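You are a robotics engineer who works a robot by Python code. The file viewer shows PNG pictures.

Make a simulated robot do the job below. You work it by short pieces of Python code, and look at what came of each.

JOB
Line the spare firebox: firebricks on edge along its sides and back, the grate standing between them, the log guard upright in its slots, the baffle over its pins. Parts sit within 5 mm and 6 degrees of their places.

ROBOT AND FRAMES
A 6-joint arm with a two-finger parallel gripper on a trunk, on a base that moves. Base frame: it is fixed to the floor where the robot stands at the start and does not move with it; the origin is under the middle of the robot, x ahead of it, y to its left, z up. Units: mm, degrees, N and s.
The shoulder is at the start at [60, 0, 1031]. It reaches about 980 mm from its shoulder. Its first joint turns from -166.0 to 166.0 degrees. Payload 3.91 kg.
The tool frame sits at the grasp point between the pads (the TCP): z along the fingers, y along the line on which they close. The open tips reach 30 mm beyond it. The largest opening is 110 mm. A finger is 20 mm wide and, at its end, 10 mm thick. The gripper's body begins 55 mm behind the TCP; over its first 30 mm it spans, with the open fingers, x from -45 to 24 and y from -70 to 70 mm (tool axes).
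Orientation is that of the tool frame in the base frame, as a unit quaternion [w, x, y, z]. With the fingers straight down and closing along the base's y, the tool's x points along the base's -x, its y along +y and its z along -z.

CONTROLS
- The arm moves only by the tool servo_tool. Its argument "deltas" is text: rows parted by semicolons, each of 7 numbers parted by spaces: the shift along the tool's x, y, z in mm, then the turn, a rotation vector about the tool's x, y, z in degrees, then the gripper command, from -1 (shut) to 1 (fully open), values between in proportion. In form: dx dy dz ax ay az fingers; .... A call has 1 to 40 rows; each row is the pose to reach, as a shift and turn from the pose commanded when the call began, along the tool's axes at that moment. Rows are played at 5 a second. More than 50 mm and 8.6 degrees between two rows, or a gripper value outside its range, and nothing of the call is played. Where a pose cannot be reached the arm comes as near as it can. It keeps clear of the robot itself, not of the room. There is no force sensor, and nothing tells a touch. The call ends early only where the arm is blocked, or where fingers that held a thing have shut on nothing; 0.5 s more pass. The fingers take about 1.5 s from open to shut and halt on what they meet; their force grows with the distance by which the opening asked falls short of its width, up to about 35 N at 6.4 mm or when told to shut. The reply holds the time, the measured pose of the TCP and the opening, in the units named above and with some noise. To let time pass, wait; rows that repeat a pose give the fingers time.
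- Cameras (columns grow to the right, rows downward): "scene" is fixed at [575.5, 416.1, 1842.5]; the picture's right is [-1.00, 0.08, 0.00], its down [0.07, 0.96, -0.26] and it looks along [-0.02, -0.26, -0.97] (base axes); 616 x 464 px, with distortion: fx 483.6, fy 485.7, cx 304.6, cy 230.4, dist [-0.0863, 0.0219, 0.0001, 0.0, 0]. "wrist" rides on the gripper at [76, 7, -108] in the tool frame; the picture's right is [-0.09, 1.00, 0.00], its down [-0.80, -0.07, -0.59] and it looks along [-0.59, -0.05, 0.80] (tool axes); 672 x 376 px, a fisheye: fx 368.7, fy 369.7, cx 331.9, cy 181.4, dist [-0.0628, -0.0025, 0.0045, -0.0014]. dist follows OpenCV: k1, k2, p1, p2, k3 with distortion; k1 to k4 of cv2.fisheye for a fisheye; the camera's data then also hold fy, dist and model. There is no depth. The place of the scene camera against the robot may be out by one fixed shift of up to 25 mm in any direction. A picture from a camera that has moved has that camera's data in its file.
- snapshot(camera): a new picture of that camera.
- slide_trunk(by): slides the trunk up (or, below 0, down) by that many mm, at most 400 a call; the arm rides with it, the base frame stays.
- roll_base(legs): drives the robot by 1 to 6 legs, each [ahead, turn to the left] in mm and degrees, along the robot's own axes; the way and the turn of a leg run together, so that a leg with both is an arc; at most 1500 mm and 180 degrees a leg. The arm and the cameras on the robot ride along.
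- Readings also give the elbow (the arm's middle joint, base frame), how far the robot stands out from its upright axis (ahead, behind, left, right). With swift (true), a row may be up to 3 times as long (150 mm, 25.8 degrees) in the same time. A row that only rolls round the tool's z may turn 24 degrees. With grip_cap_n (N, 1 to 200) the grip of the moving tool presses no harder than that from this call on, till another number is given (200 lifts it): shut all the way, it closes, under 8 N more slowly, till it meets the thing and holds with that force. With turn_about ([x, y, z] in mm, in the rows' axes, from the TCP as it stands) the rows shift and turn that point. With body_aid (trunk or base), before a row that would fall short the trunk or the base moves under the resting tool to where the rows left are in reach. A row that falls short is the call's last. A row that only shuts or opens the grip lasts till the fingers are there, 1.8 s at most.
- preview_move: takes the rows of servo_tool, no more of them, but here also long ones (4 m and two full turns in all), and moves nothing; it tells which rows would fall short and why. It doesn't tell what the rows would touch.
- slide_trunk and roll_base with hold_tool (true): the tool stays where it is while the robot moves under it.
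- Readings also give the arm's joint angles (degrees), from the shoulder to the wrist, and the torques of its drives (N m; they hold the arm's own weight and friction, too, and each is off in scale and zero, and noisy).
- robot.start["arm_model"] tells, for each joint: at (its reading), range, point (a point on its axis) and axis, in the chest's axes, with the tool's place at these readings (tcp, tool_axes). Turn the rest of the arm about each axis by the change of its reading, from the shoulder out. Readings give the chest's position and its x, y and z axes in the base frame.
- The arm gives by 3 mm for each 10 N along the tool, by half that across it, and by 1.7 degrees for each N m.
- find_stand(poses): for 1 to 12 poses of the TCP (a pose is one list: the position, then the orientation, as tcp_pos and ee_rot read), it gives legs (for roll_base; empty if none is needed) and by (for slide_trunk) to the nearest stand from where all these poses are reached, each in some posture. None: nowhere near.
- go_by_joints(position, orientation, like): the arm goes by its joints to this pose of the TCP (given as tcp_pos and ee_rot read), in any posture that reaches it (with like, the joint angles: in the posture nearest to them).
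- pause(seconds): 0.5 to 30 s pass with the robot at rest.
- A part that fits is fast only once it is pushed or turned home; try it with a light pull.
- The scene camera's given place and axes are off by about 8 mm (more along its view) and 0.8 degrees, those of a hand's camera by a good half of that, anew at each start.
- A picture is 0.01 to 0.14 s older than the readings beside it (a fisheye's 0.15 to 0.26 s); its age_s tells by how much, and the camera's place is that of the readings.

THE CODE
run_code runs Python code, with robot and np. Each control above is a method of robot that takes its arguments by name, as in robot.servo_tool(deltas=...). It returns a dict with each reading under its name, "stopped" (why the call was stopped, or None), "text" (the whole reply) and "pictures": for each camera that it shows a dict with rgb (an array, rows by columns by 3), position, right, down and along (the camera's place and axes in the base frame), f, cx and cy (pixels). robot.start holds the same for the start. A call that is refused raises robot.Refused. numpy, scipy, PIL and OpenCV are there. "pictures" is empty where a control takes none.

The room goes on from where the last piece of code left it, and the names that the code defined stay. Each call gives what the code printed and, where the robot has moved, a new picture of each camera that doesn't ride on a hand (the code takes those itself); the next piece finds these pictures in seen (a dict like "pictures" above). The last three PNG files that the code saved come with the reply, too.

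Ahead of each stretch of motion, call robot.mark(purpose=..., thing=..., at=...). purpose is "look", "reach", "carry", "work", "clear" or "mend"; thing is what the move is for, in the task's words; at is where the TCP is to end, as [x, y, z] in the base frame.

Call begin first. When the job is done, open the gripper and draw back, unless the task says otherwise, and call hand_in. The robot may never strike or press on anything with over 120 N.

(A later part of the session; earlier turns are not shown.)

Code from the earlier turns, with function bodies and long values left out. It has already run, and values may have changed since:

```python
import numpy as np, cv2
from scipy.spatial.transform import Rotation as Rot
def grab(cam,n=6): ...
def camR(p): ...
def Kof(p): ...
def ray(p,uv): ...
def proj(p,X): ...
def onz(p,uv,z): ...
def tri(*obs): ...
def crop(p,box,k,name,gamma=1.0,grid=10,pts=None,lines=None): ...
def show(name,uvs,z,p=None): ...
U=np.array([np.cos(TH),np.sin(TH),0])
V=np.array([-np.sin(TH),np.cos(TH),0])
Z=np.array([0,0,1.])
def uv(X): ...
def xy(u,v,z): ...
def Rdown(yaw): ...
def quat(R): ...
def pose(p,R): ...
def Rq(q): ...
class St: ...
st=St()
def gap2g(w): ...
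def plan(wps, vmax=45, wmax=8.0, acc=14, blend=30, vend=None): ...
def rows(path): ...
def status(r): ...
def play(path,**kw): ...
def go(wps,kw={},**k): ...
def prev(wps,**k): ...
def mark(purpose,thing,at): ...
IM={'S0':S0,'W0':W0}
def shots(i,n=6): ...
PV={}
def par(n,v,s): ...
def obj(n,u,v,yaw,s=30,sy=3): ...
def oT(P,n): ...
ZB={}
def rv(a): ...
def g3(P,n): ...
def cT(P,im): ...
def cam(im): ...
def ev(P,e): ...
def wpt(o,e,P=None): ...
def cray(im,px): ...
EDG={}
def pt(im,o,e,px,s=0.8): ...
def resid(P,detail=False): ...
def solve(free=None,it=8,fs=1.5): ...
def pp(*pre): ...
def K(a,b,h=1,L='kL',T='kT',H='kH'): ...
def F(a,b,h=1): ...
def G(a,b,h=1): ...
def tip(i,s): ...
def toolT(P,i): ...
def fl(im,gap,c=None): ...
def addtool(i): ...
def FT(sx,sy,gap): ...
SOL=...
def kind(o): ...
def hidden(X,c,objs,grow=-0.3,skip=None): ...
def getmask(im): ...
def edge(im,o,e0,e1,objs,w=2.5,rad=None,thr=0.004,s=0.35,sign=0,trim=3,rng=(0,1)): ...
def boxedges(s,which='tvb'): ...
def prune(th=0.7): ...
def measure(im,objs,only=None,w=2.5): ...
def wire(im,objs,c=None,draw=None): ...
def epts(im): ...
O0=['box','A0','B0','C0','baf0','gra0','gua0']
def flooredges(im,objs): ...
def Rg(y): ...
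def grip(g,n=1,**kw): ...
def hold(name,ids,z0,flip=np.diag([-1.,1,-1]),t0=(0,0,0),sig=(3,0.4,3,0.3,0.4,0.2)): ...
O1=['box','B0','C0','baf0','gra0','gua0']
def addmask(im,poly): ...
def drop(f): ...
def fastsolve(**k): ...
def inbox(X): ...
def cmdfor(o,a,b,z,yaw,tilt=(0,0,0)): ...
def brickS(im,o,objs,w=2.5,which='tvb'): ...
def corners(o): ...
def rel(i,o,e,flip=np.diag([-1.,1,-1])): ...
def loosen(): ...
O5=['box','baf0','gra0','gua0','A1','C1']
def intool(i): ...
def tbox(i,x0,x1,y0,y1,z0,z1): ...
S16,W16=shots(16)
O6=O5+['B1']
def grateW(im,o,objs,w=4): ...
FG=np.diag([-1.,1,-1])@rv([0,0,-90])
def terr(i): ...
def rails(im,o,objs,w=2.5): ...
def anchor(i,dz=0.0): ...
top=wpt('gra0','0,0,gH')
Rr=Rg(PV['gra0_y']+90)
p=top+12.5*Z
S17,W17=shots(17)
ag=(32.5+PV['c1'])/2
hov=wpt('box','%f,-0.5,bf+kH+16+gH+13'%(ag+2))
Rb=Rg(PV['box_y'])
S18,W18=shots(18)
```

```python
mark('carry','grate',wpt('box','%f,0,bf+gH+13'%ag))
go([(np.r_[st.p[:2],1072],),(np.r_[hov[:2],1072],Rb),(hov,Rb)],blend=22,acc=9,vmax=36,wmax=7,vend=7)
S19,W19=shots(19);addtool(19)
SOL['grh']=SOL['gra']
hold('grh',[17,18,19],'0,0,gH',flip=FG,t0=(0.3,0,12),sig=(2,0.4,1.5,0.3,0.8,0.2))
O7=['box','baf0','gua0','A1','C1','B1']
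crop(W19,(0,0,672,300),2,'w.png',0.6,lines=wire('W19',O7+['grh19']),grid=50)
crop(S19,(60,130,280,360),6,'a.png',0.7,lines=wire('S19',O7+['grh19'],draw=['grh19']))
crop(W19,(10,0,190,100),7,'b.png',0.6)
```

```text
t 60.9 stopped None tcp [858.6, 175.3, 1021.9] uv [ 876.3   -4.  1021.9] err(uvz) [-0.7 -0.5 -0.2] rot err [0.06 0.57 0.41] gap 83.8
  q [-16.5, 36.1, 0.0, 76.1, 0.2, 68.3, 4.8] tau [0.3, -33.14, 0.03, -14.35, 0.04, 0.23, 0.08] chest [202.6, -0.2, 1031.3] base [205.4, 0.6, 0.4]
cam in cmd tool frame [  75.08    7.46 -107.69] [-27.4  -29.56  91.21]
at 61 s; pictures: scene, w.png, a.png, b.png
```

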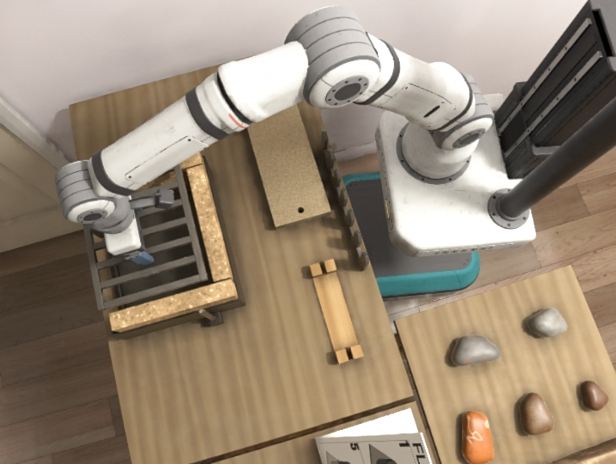

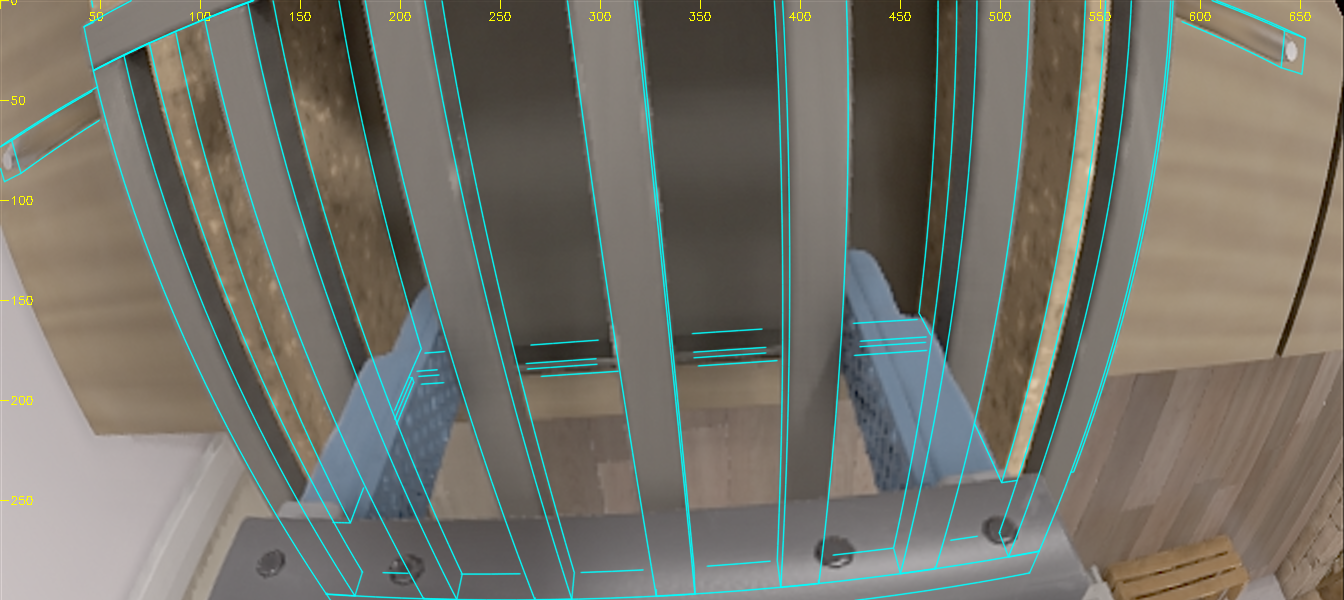

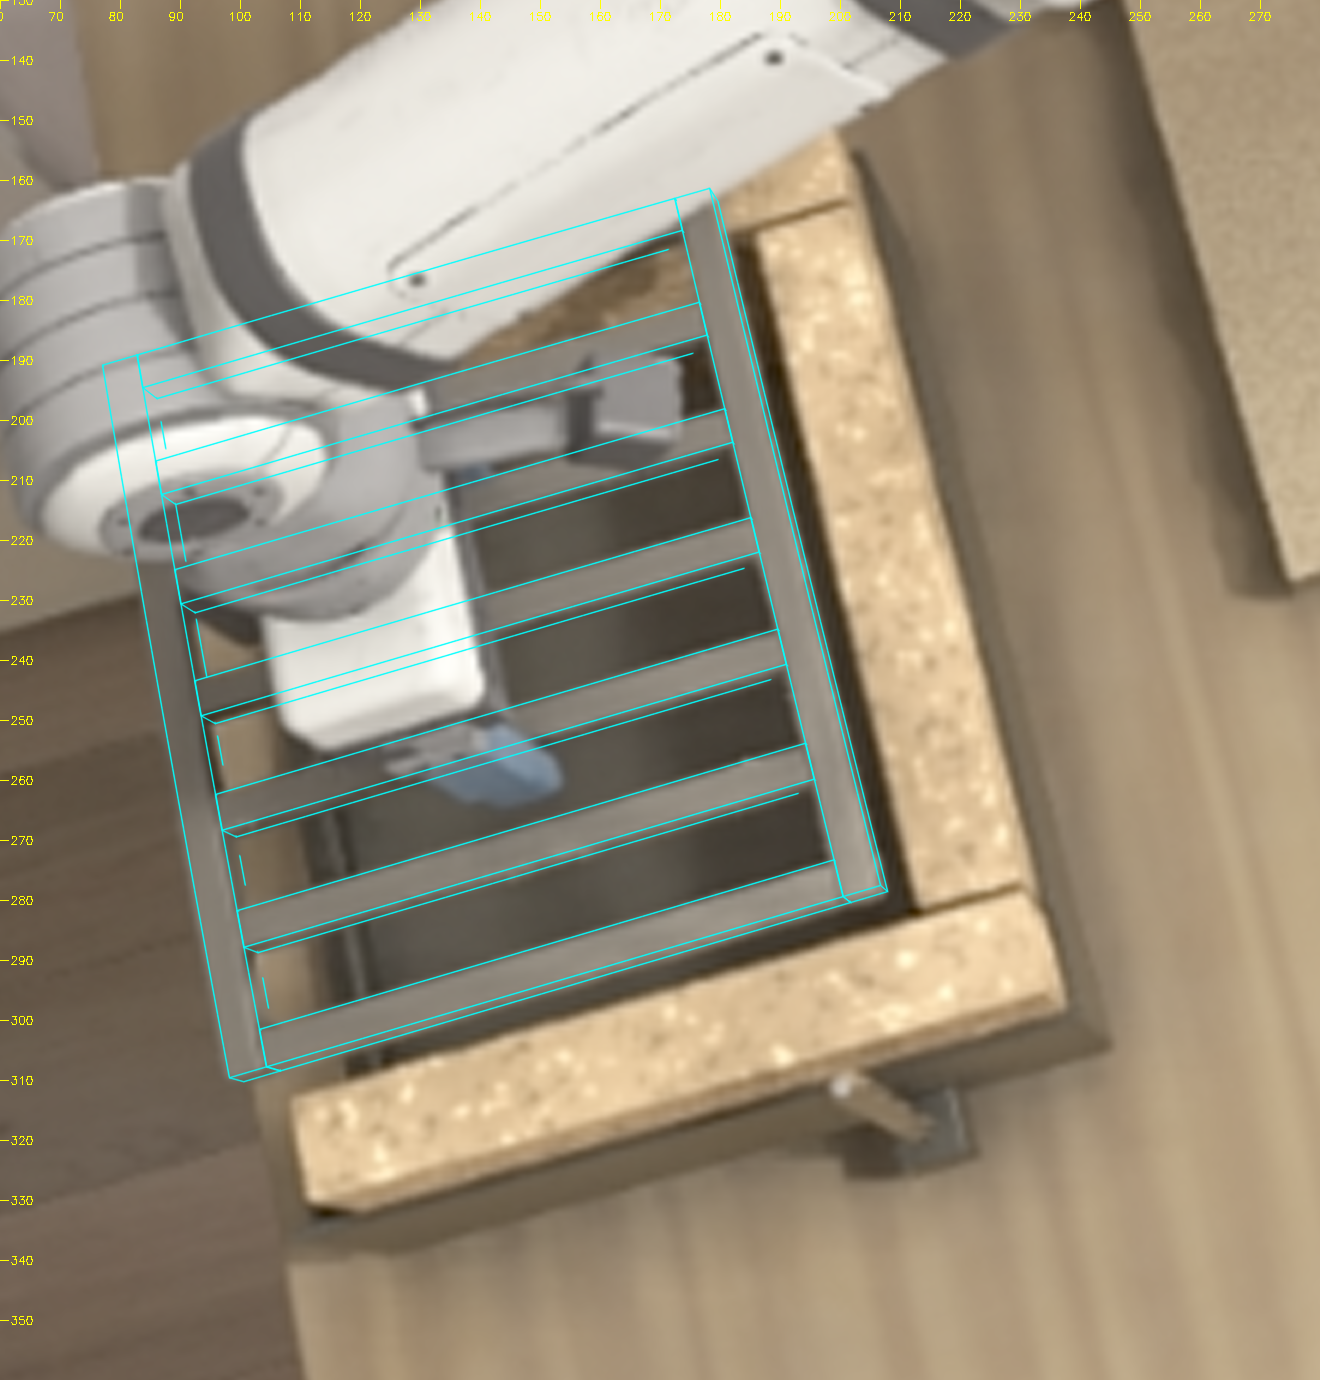

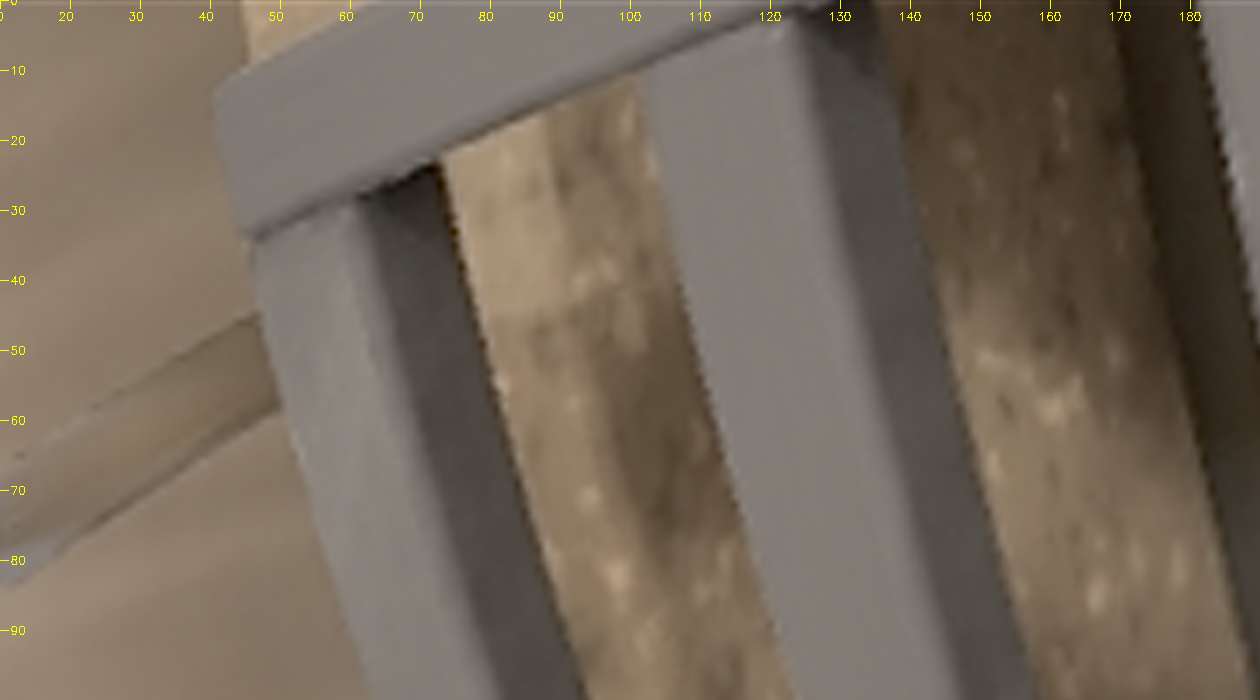

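```python
addmask('S19',[(50,120),(230,120),(180,170),(140,192),(177,186),(177,212),(145,212),(157,266),(125,266),(100,255),(85,226),(50,226)])
for s in SOL['gra']:
    for e0,e1 in boxedges(s,'t'):
        if np.linalg.norm(ev(PV,e0)-ev(PV,e1))>50 and not ('gr' in e0 and 'gb' not in e0): edge('S19','grh19',e0,e1,['grh19'],2,thr=0.015,s=0.6,sign=1)
grateW('W19','grh19',['grh19'])
pt('W19','grh19',G(1,-1),(40.3,12.5),1);pt('W19','grh19','gL/2-gb,-gW/2+gr,gH',(61.3,27.5),1);pt('W19','grh19','2*(gL-gb)/6+gb/2,-gW/2+gr,gH',(101.5,10.3),1)
pt('W19','box','pa,pb,pH',(645.7,25.3),1);pt('W19','box','pa,-pb,pH',(4,80),1.5)
for o in('A1','C1'): brickS('W19',o,O7+['grh19'],w=2,which='t')
drop(lambda k:k[0]=='W19' and k[1]=='A1')
measure('W19',O7+['grh19'],['box'])
loosen();prune();solve(fs=0.6);pp('gL','gW','gH','grh','W19','c1','bf');terr(19)
for a in(-1,1):
    for b in(-1,1): print(inbox(wpt('grh19',G(a,b,0))),inbox(wpt('grh19',G(a,b,1))))
corners('B1')
c=inbox(wpt('grh19','0,0,0'));print(c)
assert abs(c[0]-134.5)<2.5 and abs(c[1]+0.5)<2.5
ag=(32.5+PV['c1'])/2
wp=[cmdfor('grh19',ag+2,-0.5,120,-90),cmdfor('grh19',ag+1,-0.5,70,-90),cmdfor('grh19',ag,-0.5,32,-90),cmdfor('grh19',ag+0.3,-0.5,PV['bf']-2.5,-90)]
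mark('carry','grate',wp[-1][0])
go(wp,vmax=16,acc=4,vend=2,blend=3)
S20,W20=shots(20);addtool(20);hold('grh',[20],'0,0,gH',flip=FG)
for a in(-1,1):
    for b in(-1,1): print(inbox(wpt('grh20',G(a,b,0))))
crop(S20,(60,130,280,360),6,'a.png',0.7)
```

```text
n 9750 rms 0.34
bf=8.97(0.39)  c1=232.38(0.46)  gL=226.72(0.45)  gW=194.87(0.49)  gH=24.64(0.58)  grh_tx=0.39(0.42)  grh_ty=0.07(0.17)  grh_tz=10.99(0.55)  grh_rx=-0.03(0.13)  grh_ry=-0.03(0.26)  grh_rz=0.10(0.12)  W19_tx=-0.17(0.50)  W19_rx=-0.04(0.10)  W19_ty=0.52(0.43)  W19_ry=-0.04(0.09)  W19_tz=-0.47(0.44)  W19_rz=0.04(0.10)
tool-cmd [ 0.3  1.6 -1.6] [0.04 0.46 0.58]
[ 35.68 113.86 138.14] [ 35.87 113.83 162.78]
[230.54 115.47 136.67] [230.73 115.45 161.31]
[  37.56 -112.85  137.88] [  37.75 -112.88  162.52]
[ 232.42 -111.24  136.41] [ 232.61 -111.27  161.05]
B1 [  30.57 -113.96    8.97] [  30.57 -113.96  120.91]
B1 [  -0.91 -113.61    8.97] [  -0.91 -113.61  120.91]
B1 [ 33.15 113.56   8.97] [ 33.15 113.56 120.91]
B1 [  1.68 113.92   8.97] [  1.68 113.92 120.91]
[134.05   1.31 137.28]
t 64.0 stopped None tcp [856.5, 175.3, 894.2] uv [874.2  -3.6 894.2] err(uvz) [-1.2  1.7  2.9] rot err [0.08 0.54 0.43] gap 83.8
  q [-16.4, 43.4, 0.0, 84.2, 0.1, 52.4, 5.3] tau [1.21, -31.0, -0.04, -10.52, -0.19, -0.11, 0.02] chest [202.2, -0.3, 1031.5] base [205.4, 0.6, 0.4]
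cam in cmd tool frame [  76.67    8.53 -111.98] [-27.36 -29.71  91.2 ]
[ 33.95 113.27  11.09]
[228.83 113.04  11.2 ]
[  33.68 -113.45   11.34]
[ 228.56 -113.68   11.45]
at 64 s; pictures: scene, w.png, a.png
```

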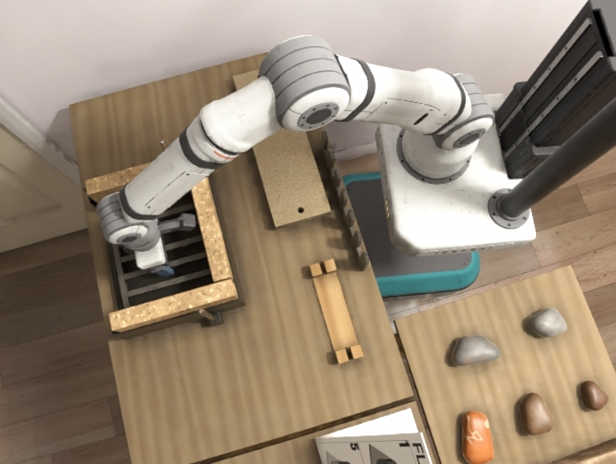

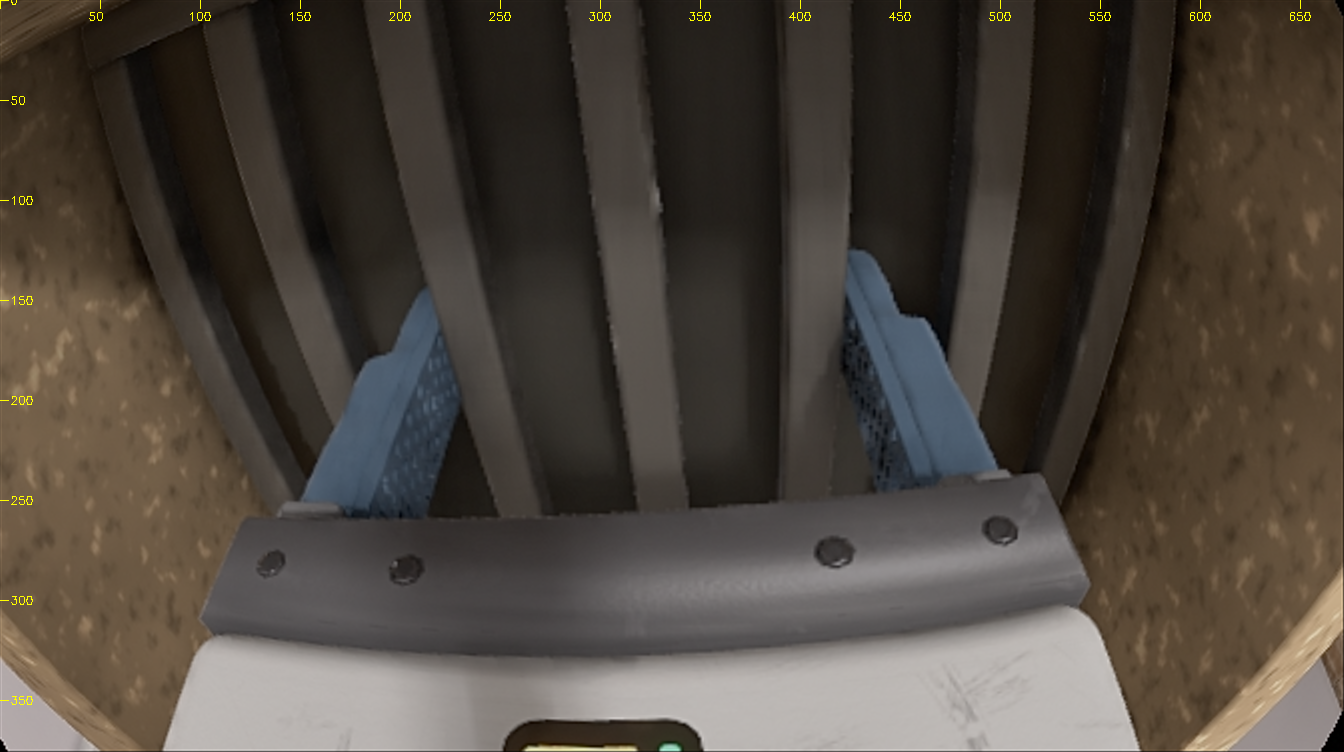

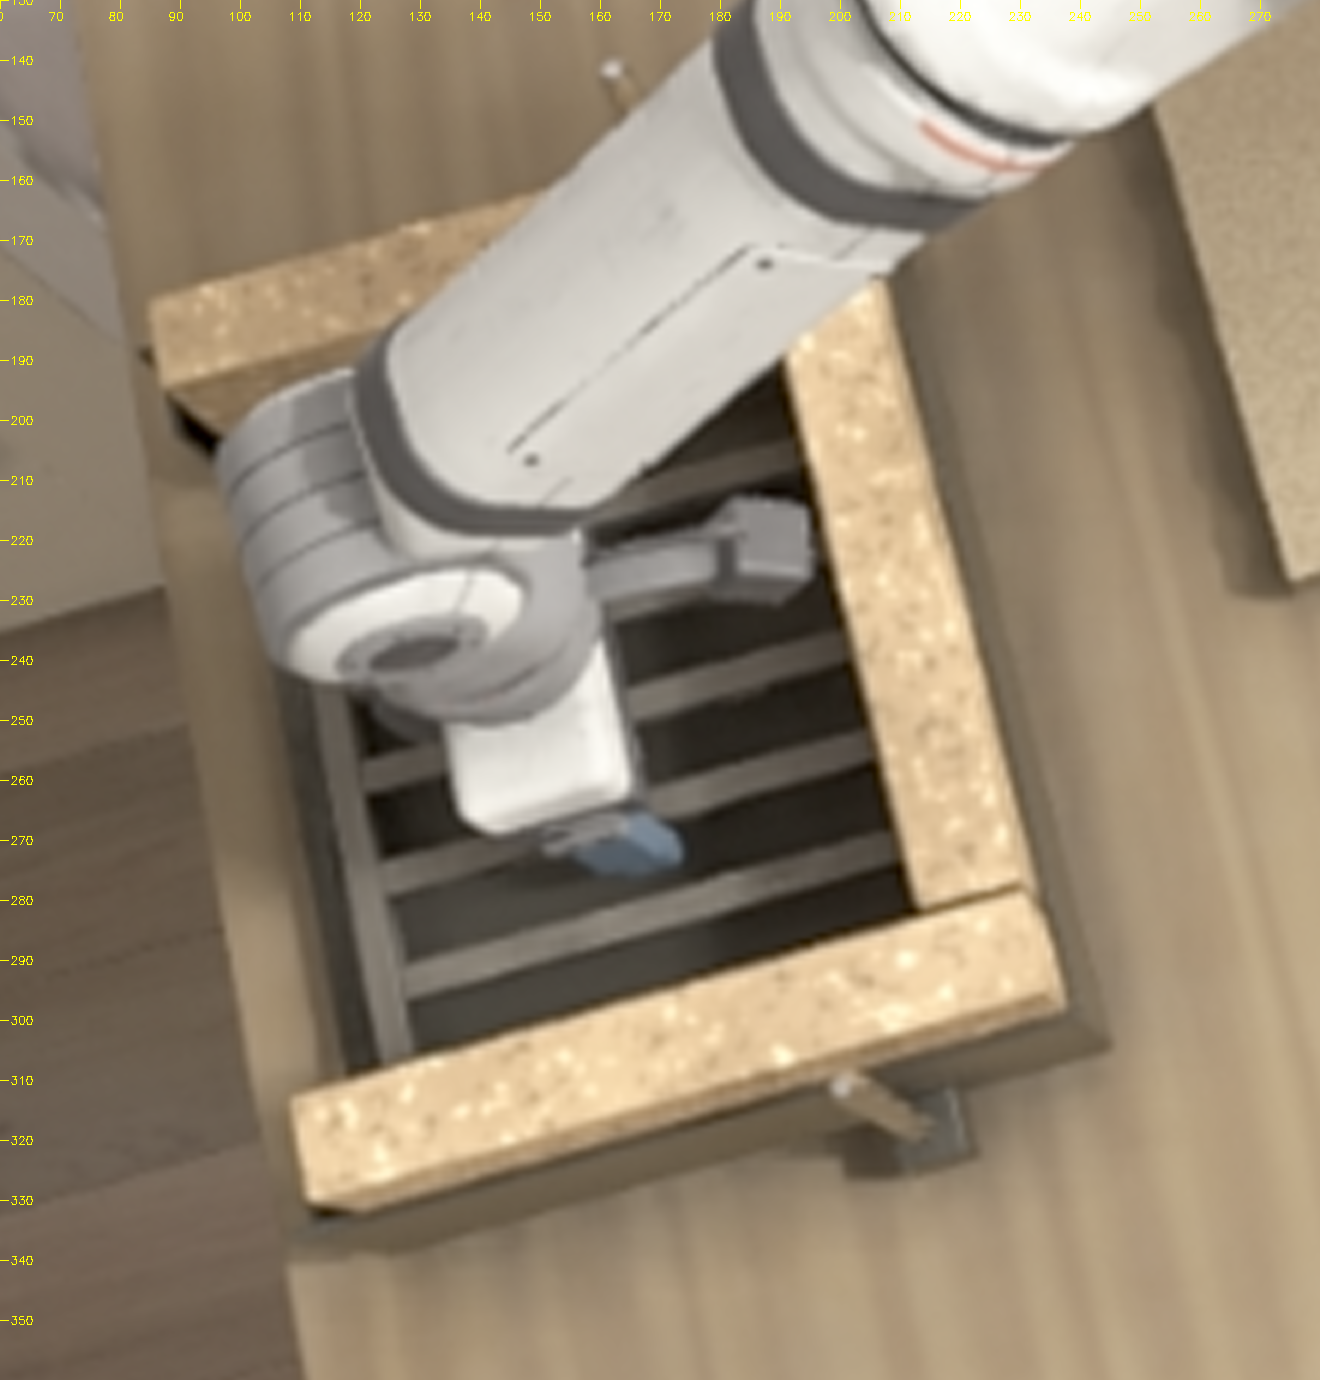

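```python
st.R=rv(0.3*Z+0.15*V+0.1*U)@st.R
mark('clear','grate',st.p+130*Z)
p=st.p-0.8*Z+0.8*U
play([(p,st.R,-1.0),(p,st.R,gap2g(96))])
gp=wpt('gua0','0,0,74');Rr=Rg(PV['gua0_y'])
mark('reach','log guard',gp)
wp=[(np.r_[st.p[:2],950],),(np.r_[st.p[:2],1060],None,80),(gp+125*Z,Rr,40)]
prev(wp)
go(wp,vend=10)
S21,W21=shots(21);addtool(21)
X=uv(wpt('grh20','0,0,0'));obj('gra1',X[0],X[1],PV['box_y']-90,5,2);ZB['gra1']='bf'
O8=O7+['gra1']
crop(W21,(0,0,672,300),2,'w.png',0.6,lines=wire('W21',O8),grid=50)
crop(S21,(60,130,280,360),6,'a.png',0.7,lines=wire('S21',O8,draw=['gra1']))
crop(W21,(280,0,380,260),5,'b.png',0.6)
```

```text
t 65.4 stopped None tcp [855.7, 175.9, 889.7] uv [873.6  -2.8 889.7] err(uvz) [-2.6  2.4 -0.8] rot err [-0.02  0.39  0.13] gap 95.7
  q [-16.4, 43.9, 0.0, 84.0, 0.1, 52.2, 5.3] tau [-0.09, -24.13, -0.22, -7.66, -0.02, -0.16, 0.1] chest [202.6, 0.5, 1030.4] base [205.5, 0.6, 0.4]
every row is in reach
t 69.8 stopped None tcp [476.6, 107.0, 1046.6] uv [ 488.4    7.3 1046.6] err(uvz) [-2.   1.3 -0. ] rot err [ 0.27  0.22 -0.04] gap 41.4
  q [-26.3, -18.2, 0.0, 141.3, 0.3, 57.1, -74.9] tau [0.02, -2.37, 0.18, -8.29, 0.09, 0.18, 0.12] chest [202.4, 0.5, 1030.4] base [205.4, 0.6, 0.4]
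cam in cmd tool frame [  73.78    7.71 -107.88] [-27.88 -30.1   91.64]
at 70 s; pictures: scene, w.png, a.png, b.png
```

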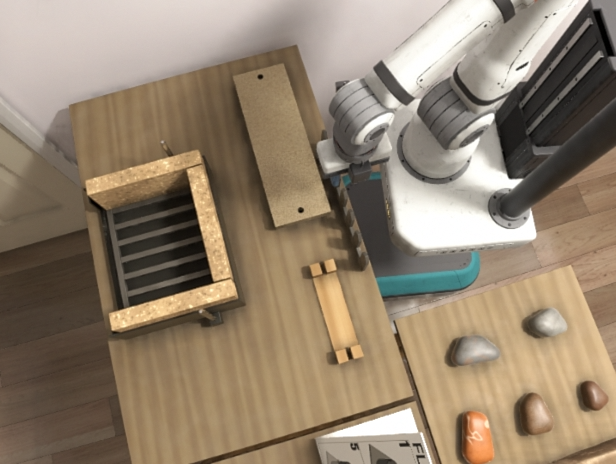

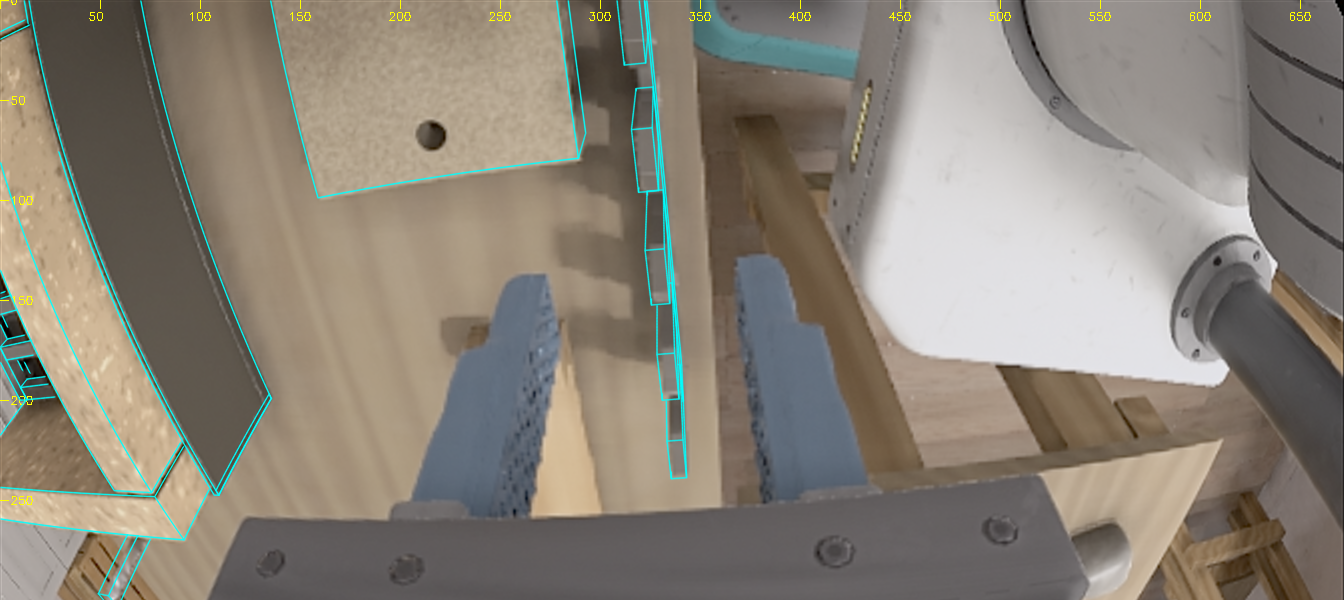

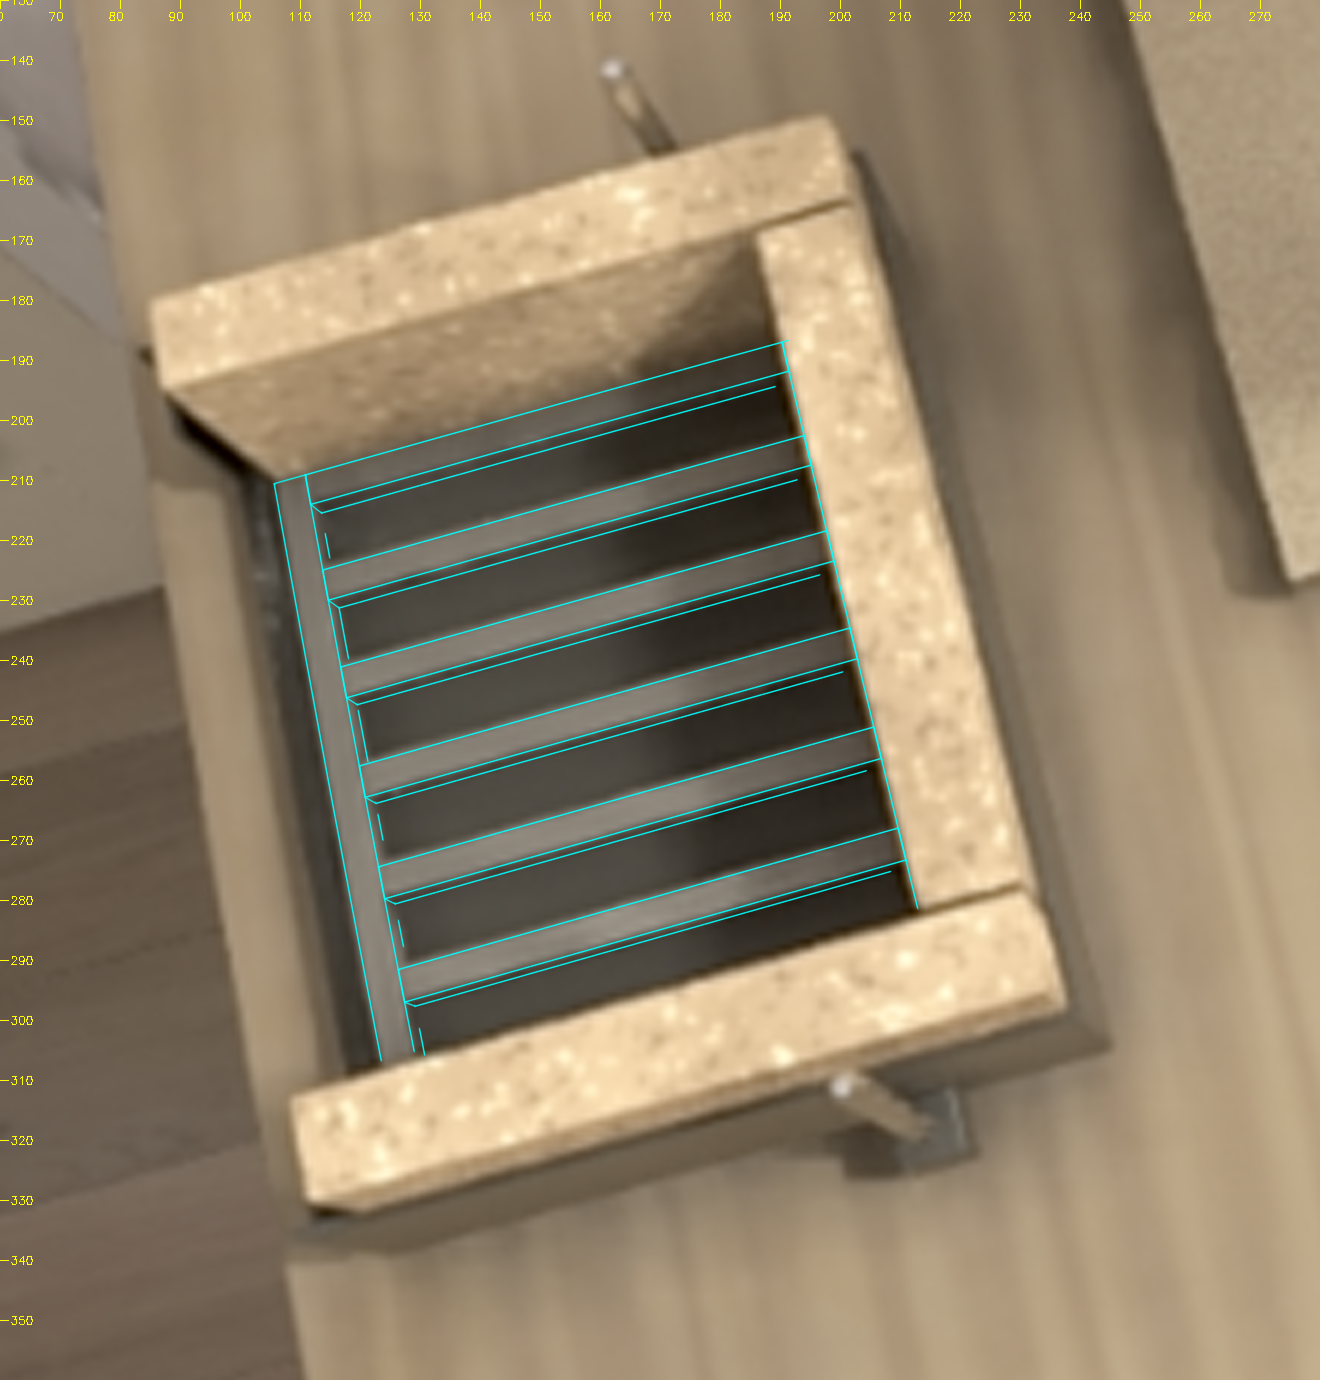

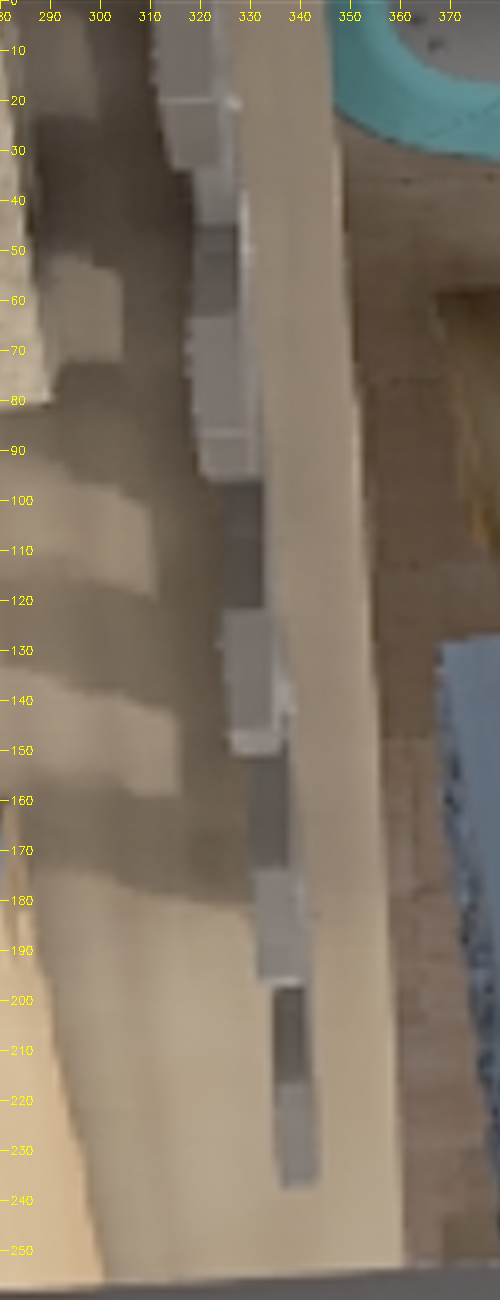

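```python
def guardprofile():
    E=[('-dL/2','0','dL/2','0')]
    for i in range(3,-4,-1):
        c='%d*(dL-dw)/6'%i
        E+=[(c+'+dw/2','0' if i==3 else 'dB',c+'+dw/2','dS'),(c+'+dw/2','dS',c,'dH'),(c,'dH',c+'-dw/2','dS'),(c+'-dw/2','dS',c+'-dw/2','0' if i==-3 else 'dB')]
        if i>-3:E.append((c+'-dw/2','dB','%d*(dL-dw)/6+dw/2'%(i-1),'dB'))
    return E
def guardM(im,o,objs,w=2.5,bottom=False):
    R,t=oT(PV,o);c=(cam(im)['position']-t)@R
    for j,(a0,z0,a1,z1) in enumerate(guardprofile()):
        if j==0 and not bottom: continue
        for s in(-1,1):
            e0='%s,%d*dT/2,%s'%(a0,s,z0);e1='%s,%d*dT/2,%s'%(a1,s,z1);A=ev(PV,e0);B=ev(PV,e1);d=B-A;n=np.array([d[2],0,-d[0]])
            if ((c-A)@n>0)!=(s*(c-A)[1]>0): edge(im,o,e0,e1,objs,w,thr=0.03,s=0.6,trim=2.5)
for i,pl,pr in [(-1,(311.5,20),(323,19.7)),(0,(319,87),(330,86.3)),(1,(326,146.3),(335.7,145.7)),(2,(331.5,196),(340.5,195.5)),(3,(336,237.8),(343.7,237.3))]:
    pt('W21','gua0',tip(i,-1),pl,0.7);pt('W21','gua0',tip(i,1),pr,0.7)
measure('W21',O8,['baf0','box']);pt('W21','baf0','pb,0,fT',(215.3,67.5),.6);brickS('W21','B1',O8,which='t',w=2);measure('S21',O8,['gra1'])
loosen();prune();solve(fs=0.6)
for rep in range(2):
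    for im,ob in(('W0',O0),('W2',O0),('W3',O0),('W5',O1),('W14',O5),('W15',O5)): guardM(im,'gua0',ob,bottom=(im=='W0'))
    prune();solve(fs=0.6)
pp('d','gua0','gra1','W21','bw','c','sw','zt');rel(21,'gua0','0,0,74');terr(21);corners('B1');print(inbox(wpt('gra1','0,0,0')))
crop(IM['W0'],(460,80,672,190),6,'a.png',0.6,pts=epts('W0'))
crop(IM['W15'],(560,0,672,280),5,'b.png',0.6,pts=epts('W15'))
```

```text
n 10371 rms 0.34
n 11144 rms 0.35
n 11133 rms 0.35
zt=847.67(0.64)  bw=149.07(0.20)  c1=232.41(0.46)  ct=3.00(0.20)  sw=10.77(0.36)  cp=21.41(0.80)  cH=63.79(0.49)  dL=292.57(0.47)  dT=6.92(0.20)  dH=90.06(0.48)  dS=76.80(0.55)  dB=28.23(0.47)  dw=23.11(0.21)  gua0_u=489.45(0.36)  gua0_v=6.71(0.39)  gua0_y=89.34(0.08)  gra1_u=873.59(1.04)  gra1_v=-3.69(0.44)  gra1_y=-90.73(0.33)  W21_tx=0.72(0.47)  W21_rx=-0.07(0.09)  W21_ty=-0.51(0.48)  W21_ry=0.05(0.09)  W21_tz=-0.37(0.48)  W21_rz=-0.01(0.08)
in tool [  1.34  -0.03 124.31] [0.25 0.06 0.03]
tool-cmd [-0.4  1.9 -0.6] [0.06 0.25 0.02]
B1 [  32.04 -114.45    8.87] [  32.04 -114.45  120.79]
B1 [   0.53 -114.55    8.87] [   0.53 -114.55  120.79]
B1 [ 31.38 113.15   8.87] [ 31.38 113.15 120.79]
B1 [ -0.14 113.05   8.87] [ -0.14 113.05 120.79]
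[131.04  -0.7    8.87]
at 70 s; pictures: a.png, b.png
```

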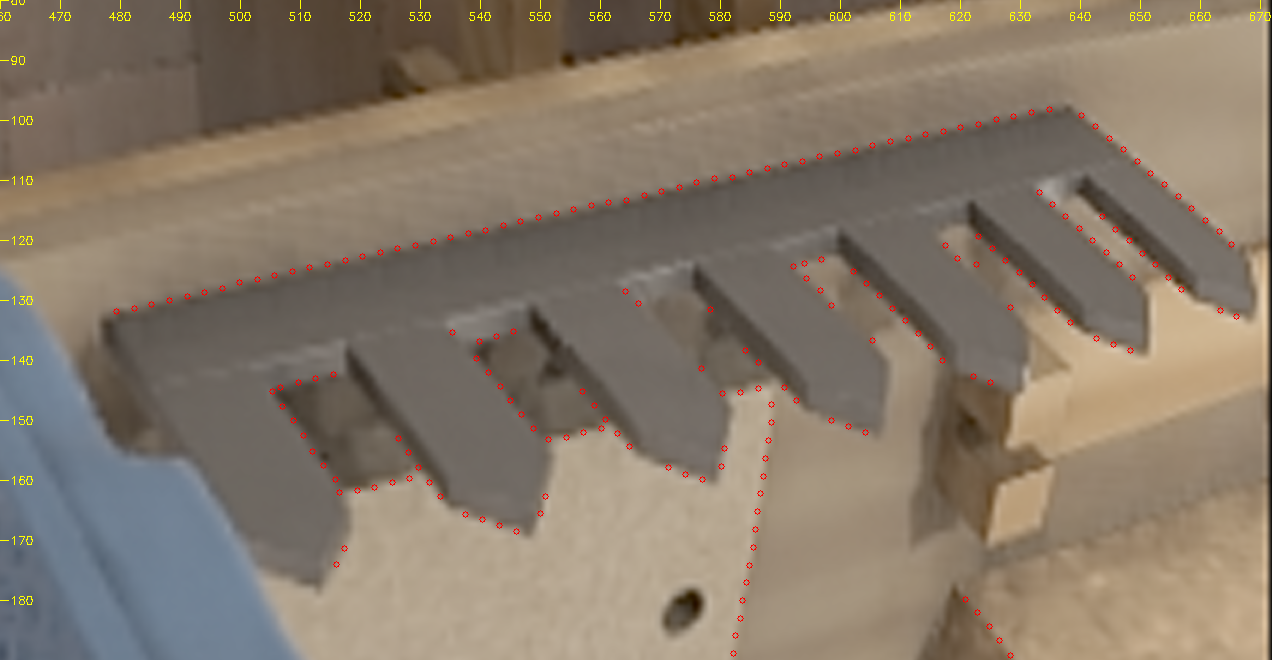

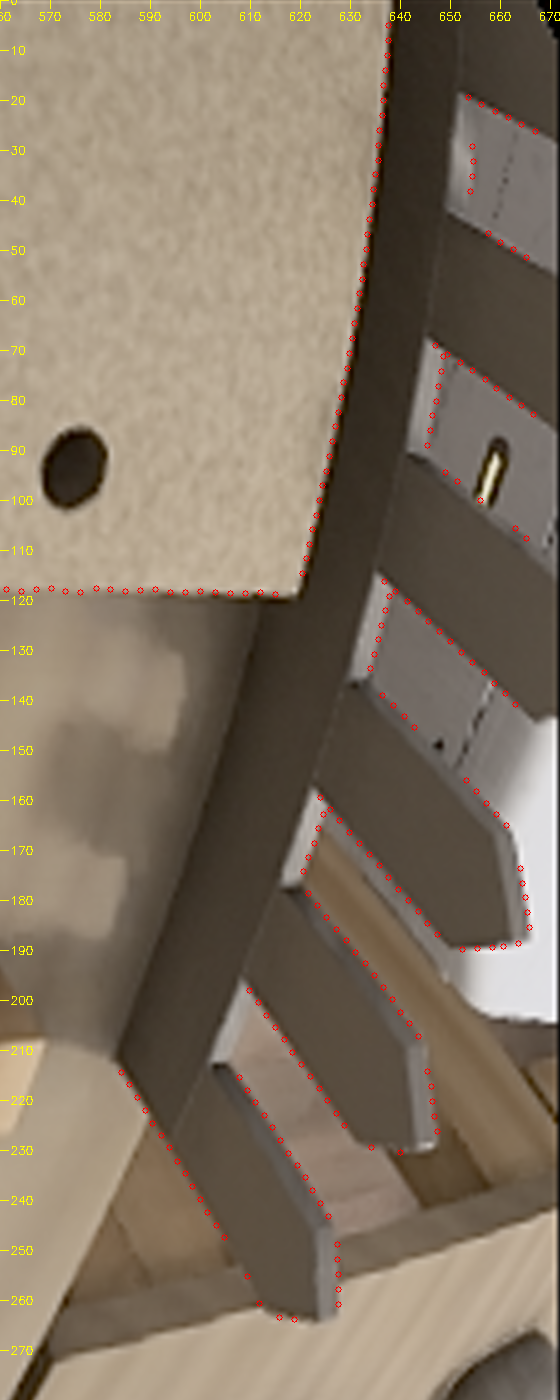

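```python
st.p=st.p+xy(-0.6,1.3,-0.3)
gp=wpt('gua0','0,0,74')
mark('reach','log guard',gp)
r=robot.slide_trunk(by=-124);st.last=r;st.p=st.p-124*Z;status(r)
S22,W22=shots(22);addtool(22)
crop(W22,(0,0,672,300),2,'w.png',0.6,lines=wire('W22',O8),grid=50)
crop(W22,(240,0,420,260),5,'b.png',0.6)
rel(22,'gua0','0,0,74')
```

```text
t 71.9 stopped None tcp [477.7, 107.2, 923.3] uv [489.5   7.2 923.3] err(uvz) [-0.3 -0.1  1. ] rot err [ 0.27  0.22 -0.12] gap 41.4
  q [-26.3, -18.2, 0.0, 141.2, 0.3, 57.2, -74.8] tau [-0.21, -2.21, -0.12, -7.74, 0.02, -0.07, 0.08] chest [201.9, -0.2, 906.4] base [205.5, 0.6, 0.4]
cam in cmd tool frame [  74.44    6.16 -109.78] [-27.84 -30.14  91.63]
in tool [2.61 1.06 2.37] [0.14 0.12 0.04]
at 72 s; pictures: scene, w.png, b.png
```

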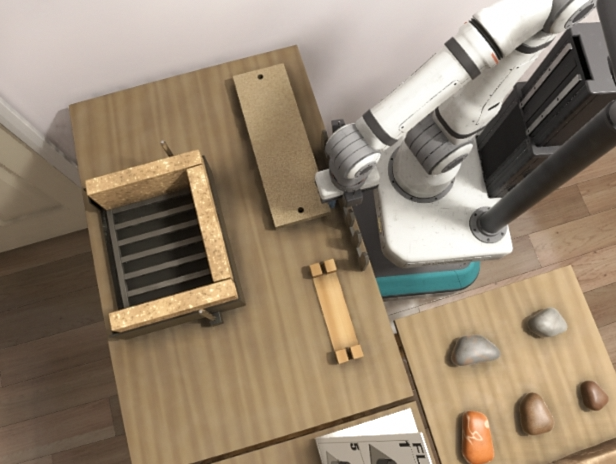

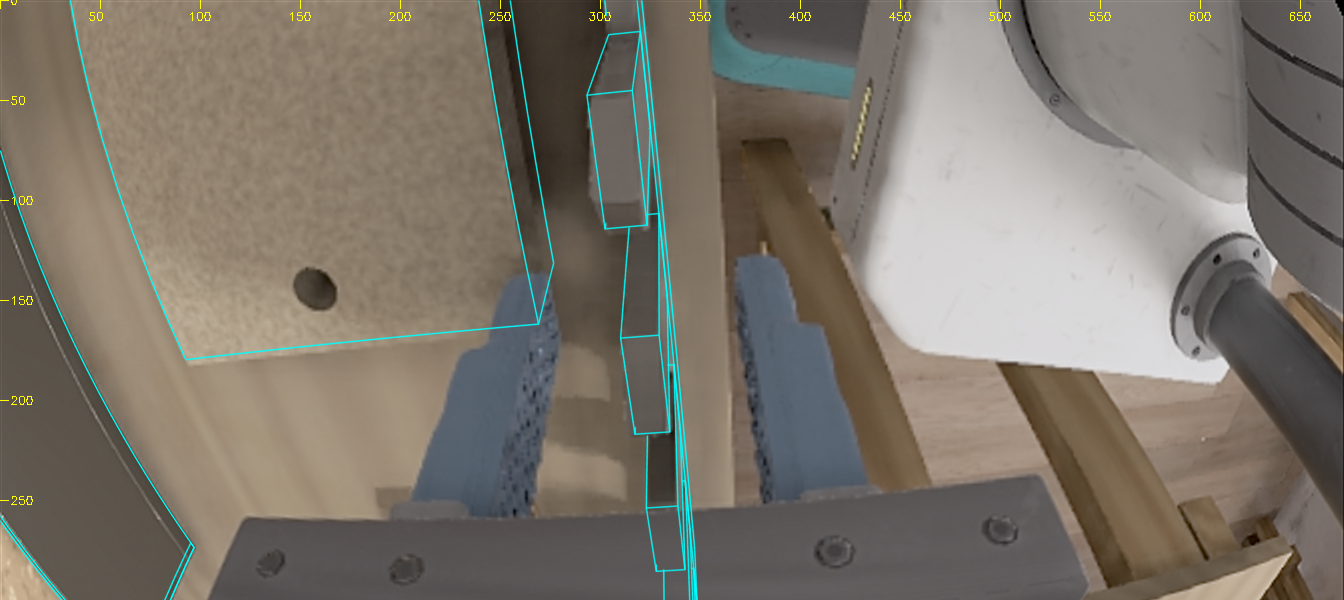

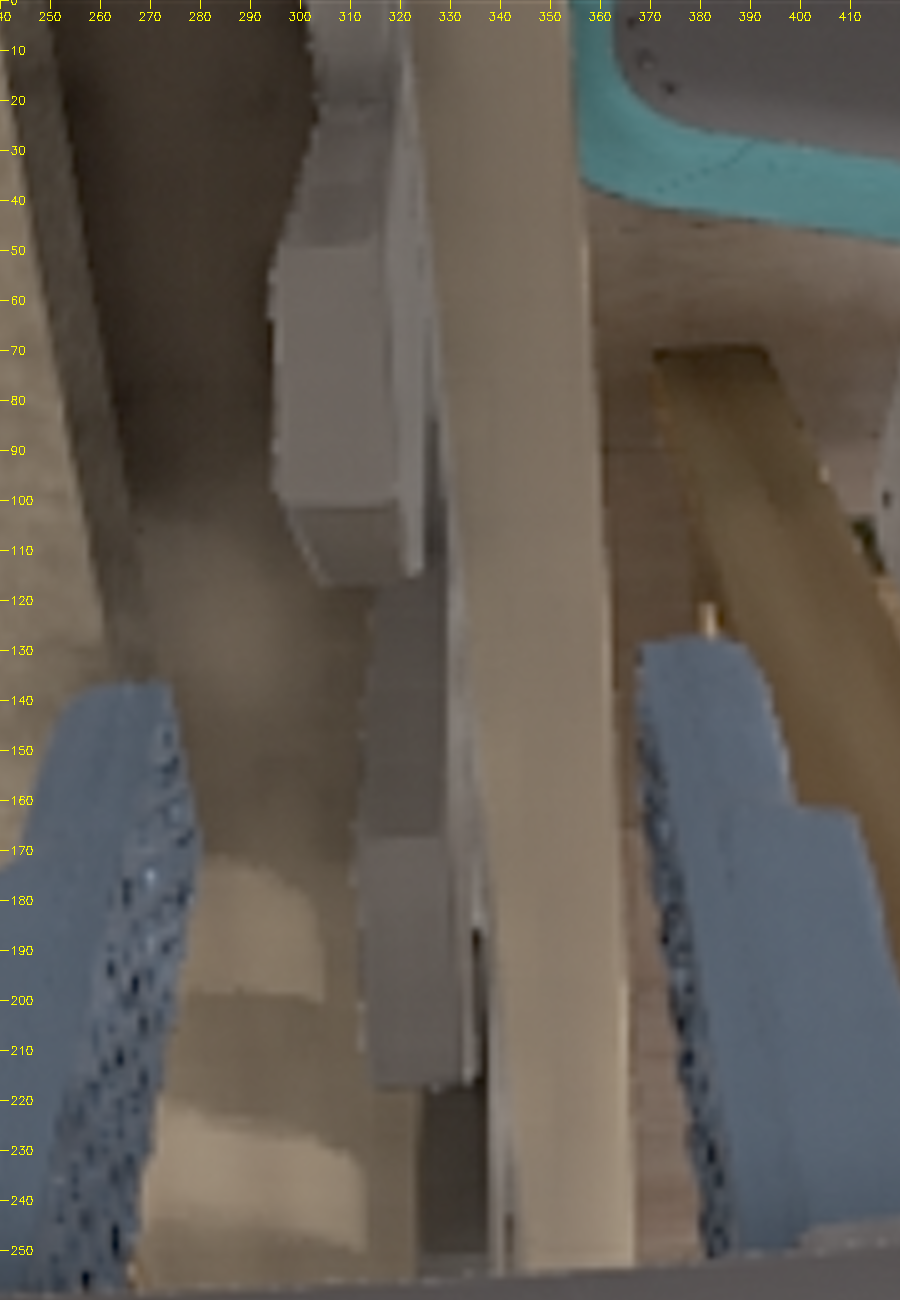

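```python
def sho(i,s): return '%d*(dL-dw)/6-dw/2,%s*dT/2,dS'%(i,s)
for e,px in [(tip(-1,-1),(295,101.5)),(tip(-1,1),(319.8,100)),(tip(0,-1),(313,218.5)),(tip(0,1),(332.5,217.5)),(sho(-1,-1),(294.5,50)),(sho(-1,1),(317,48.3)),(sho(0,-1),(311,168)),(sho(0,1),(329.5,167))]: pt('W22','gua0',e,px,1)
pt('W22','baf0','pb,0,fT',(157.5,144.3),.7);measure('W22',O8,['baf0'],w=3.5)
loosen();prune();solve(fs=0.6);t0=rel(22,'gua0','0,0,74');terr(22);pp('d','gua0')
assert abs(t0[1])<2.5 and abs(t0[0])<4
p=st.p+st.R@np.array([t0[0],t0[1],0])
mark('reach','log guard',p)
play([(p,st.R,gap2g(34)),(p,st.R,-1.0)])
S23,W23=shots(23);addtool(23)
crop(W23,(240,0,420,260),4,'a.png',0.6)
if 4<st.last['finger_gap']<10:
    mark('carry','log guard',wpt('box','c1+ct+sw/2,0,bf+75'))
    r=robot.slide_trunk(by=160);st.last=r;st.p=st.p+160*Z;status(r)
    S24,W24=shots(24);addtool(24)
    crop(W24,(240,0,420,260),4,'b.png',0.6)
```

```text
n 11270 rms 0.35
in tool [0.77 0.98 2.  ] [0.13 0.06 0.04]
tool-cmd [0.7 0.4 1.4] [ 0.06  0.13 -0.01]
dL=292.62(0.46)  dT=6.95(0.16)  dH=90.30(0.46)  dS=76.46(0.50)  dB=28.17(0.45)  dw=23.12(0.18)  gua0_u=489.44(0.33)  gua0_v=6.94(0.37)  gua0_y=89.32(0.08)
t 72.7 stopped None tcp [476.7, 106.1, 924.4] uv [488.3   6.4 924.4] err(uvz) [-0.5 -0.2  2.1] rot err [ 0.27  0.22 -0.04] gap 7.0
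  q [-26.3, -18.5, 0.0, 141.4, 0.3, 57.2, -74.9] tau [-0.22, -2.73, 0.02, -7.62, 0.07, 0.09, 0.11] chest [201.8, -0.2, 906.4] base [205.5, 0.6, 0.4]
cam in cmd tool frame [  74.73    6.   -109.08] [-27.81 -30.24  91.55]
t 75.3 stopped None tcp [476.2, 106.9, 1083.4] uv [ 488.     7.3 1083.4] err(uvz) [-0.8  0.7  1.1] rot err [ 0.29  0.38 -0.12] gap 7.0
  q [-26.2, -18.4, 0.0, 141.5, 0.3, 57.0, -75.0] tau [0.07, -4.76, -0.38, -10.94, 0.07, 0.12, 0.01] chest [201.6, -0.2, 1066.6] base [205.4, 0.6, 0.4]
cam in cmd tool frame [  76.79    6.41 -108.88] [-27.97 -30.11  91.66]
at 75 s; pictures: scene, a.png, w.png, b.png
```

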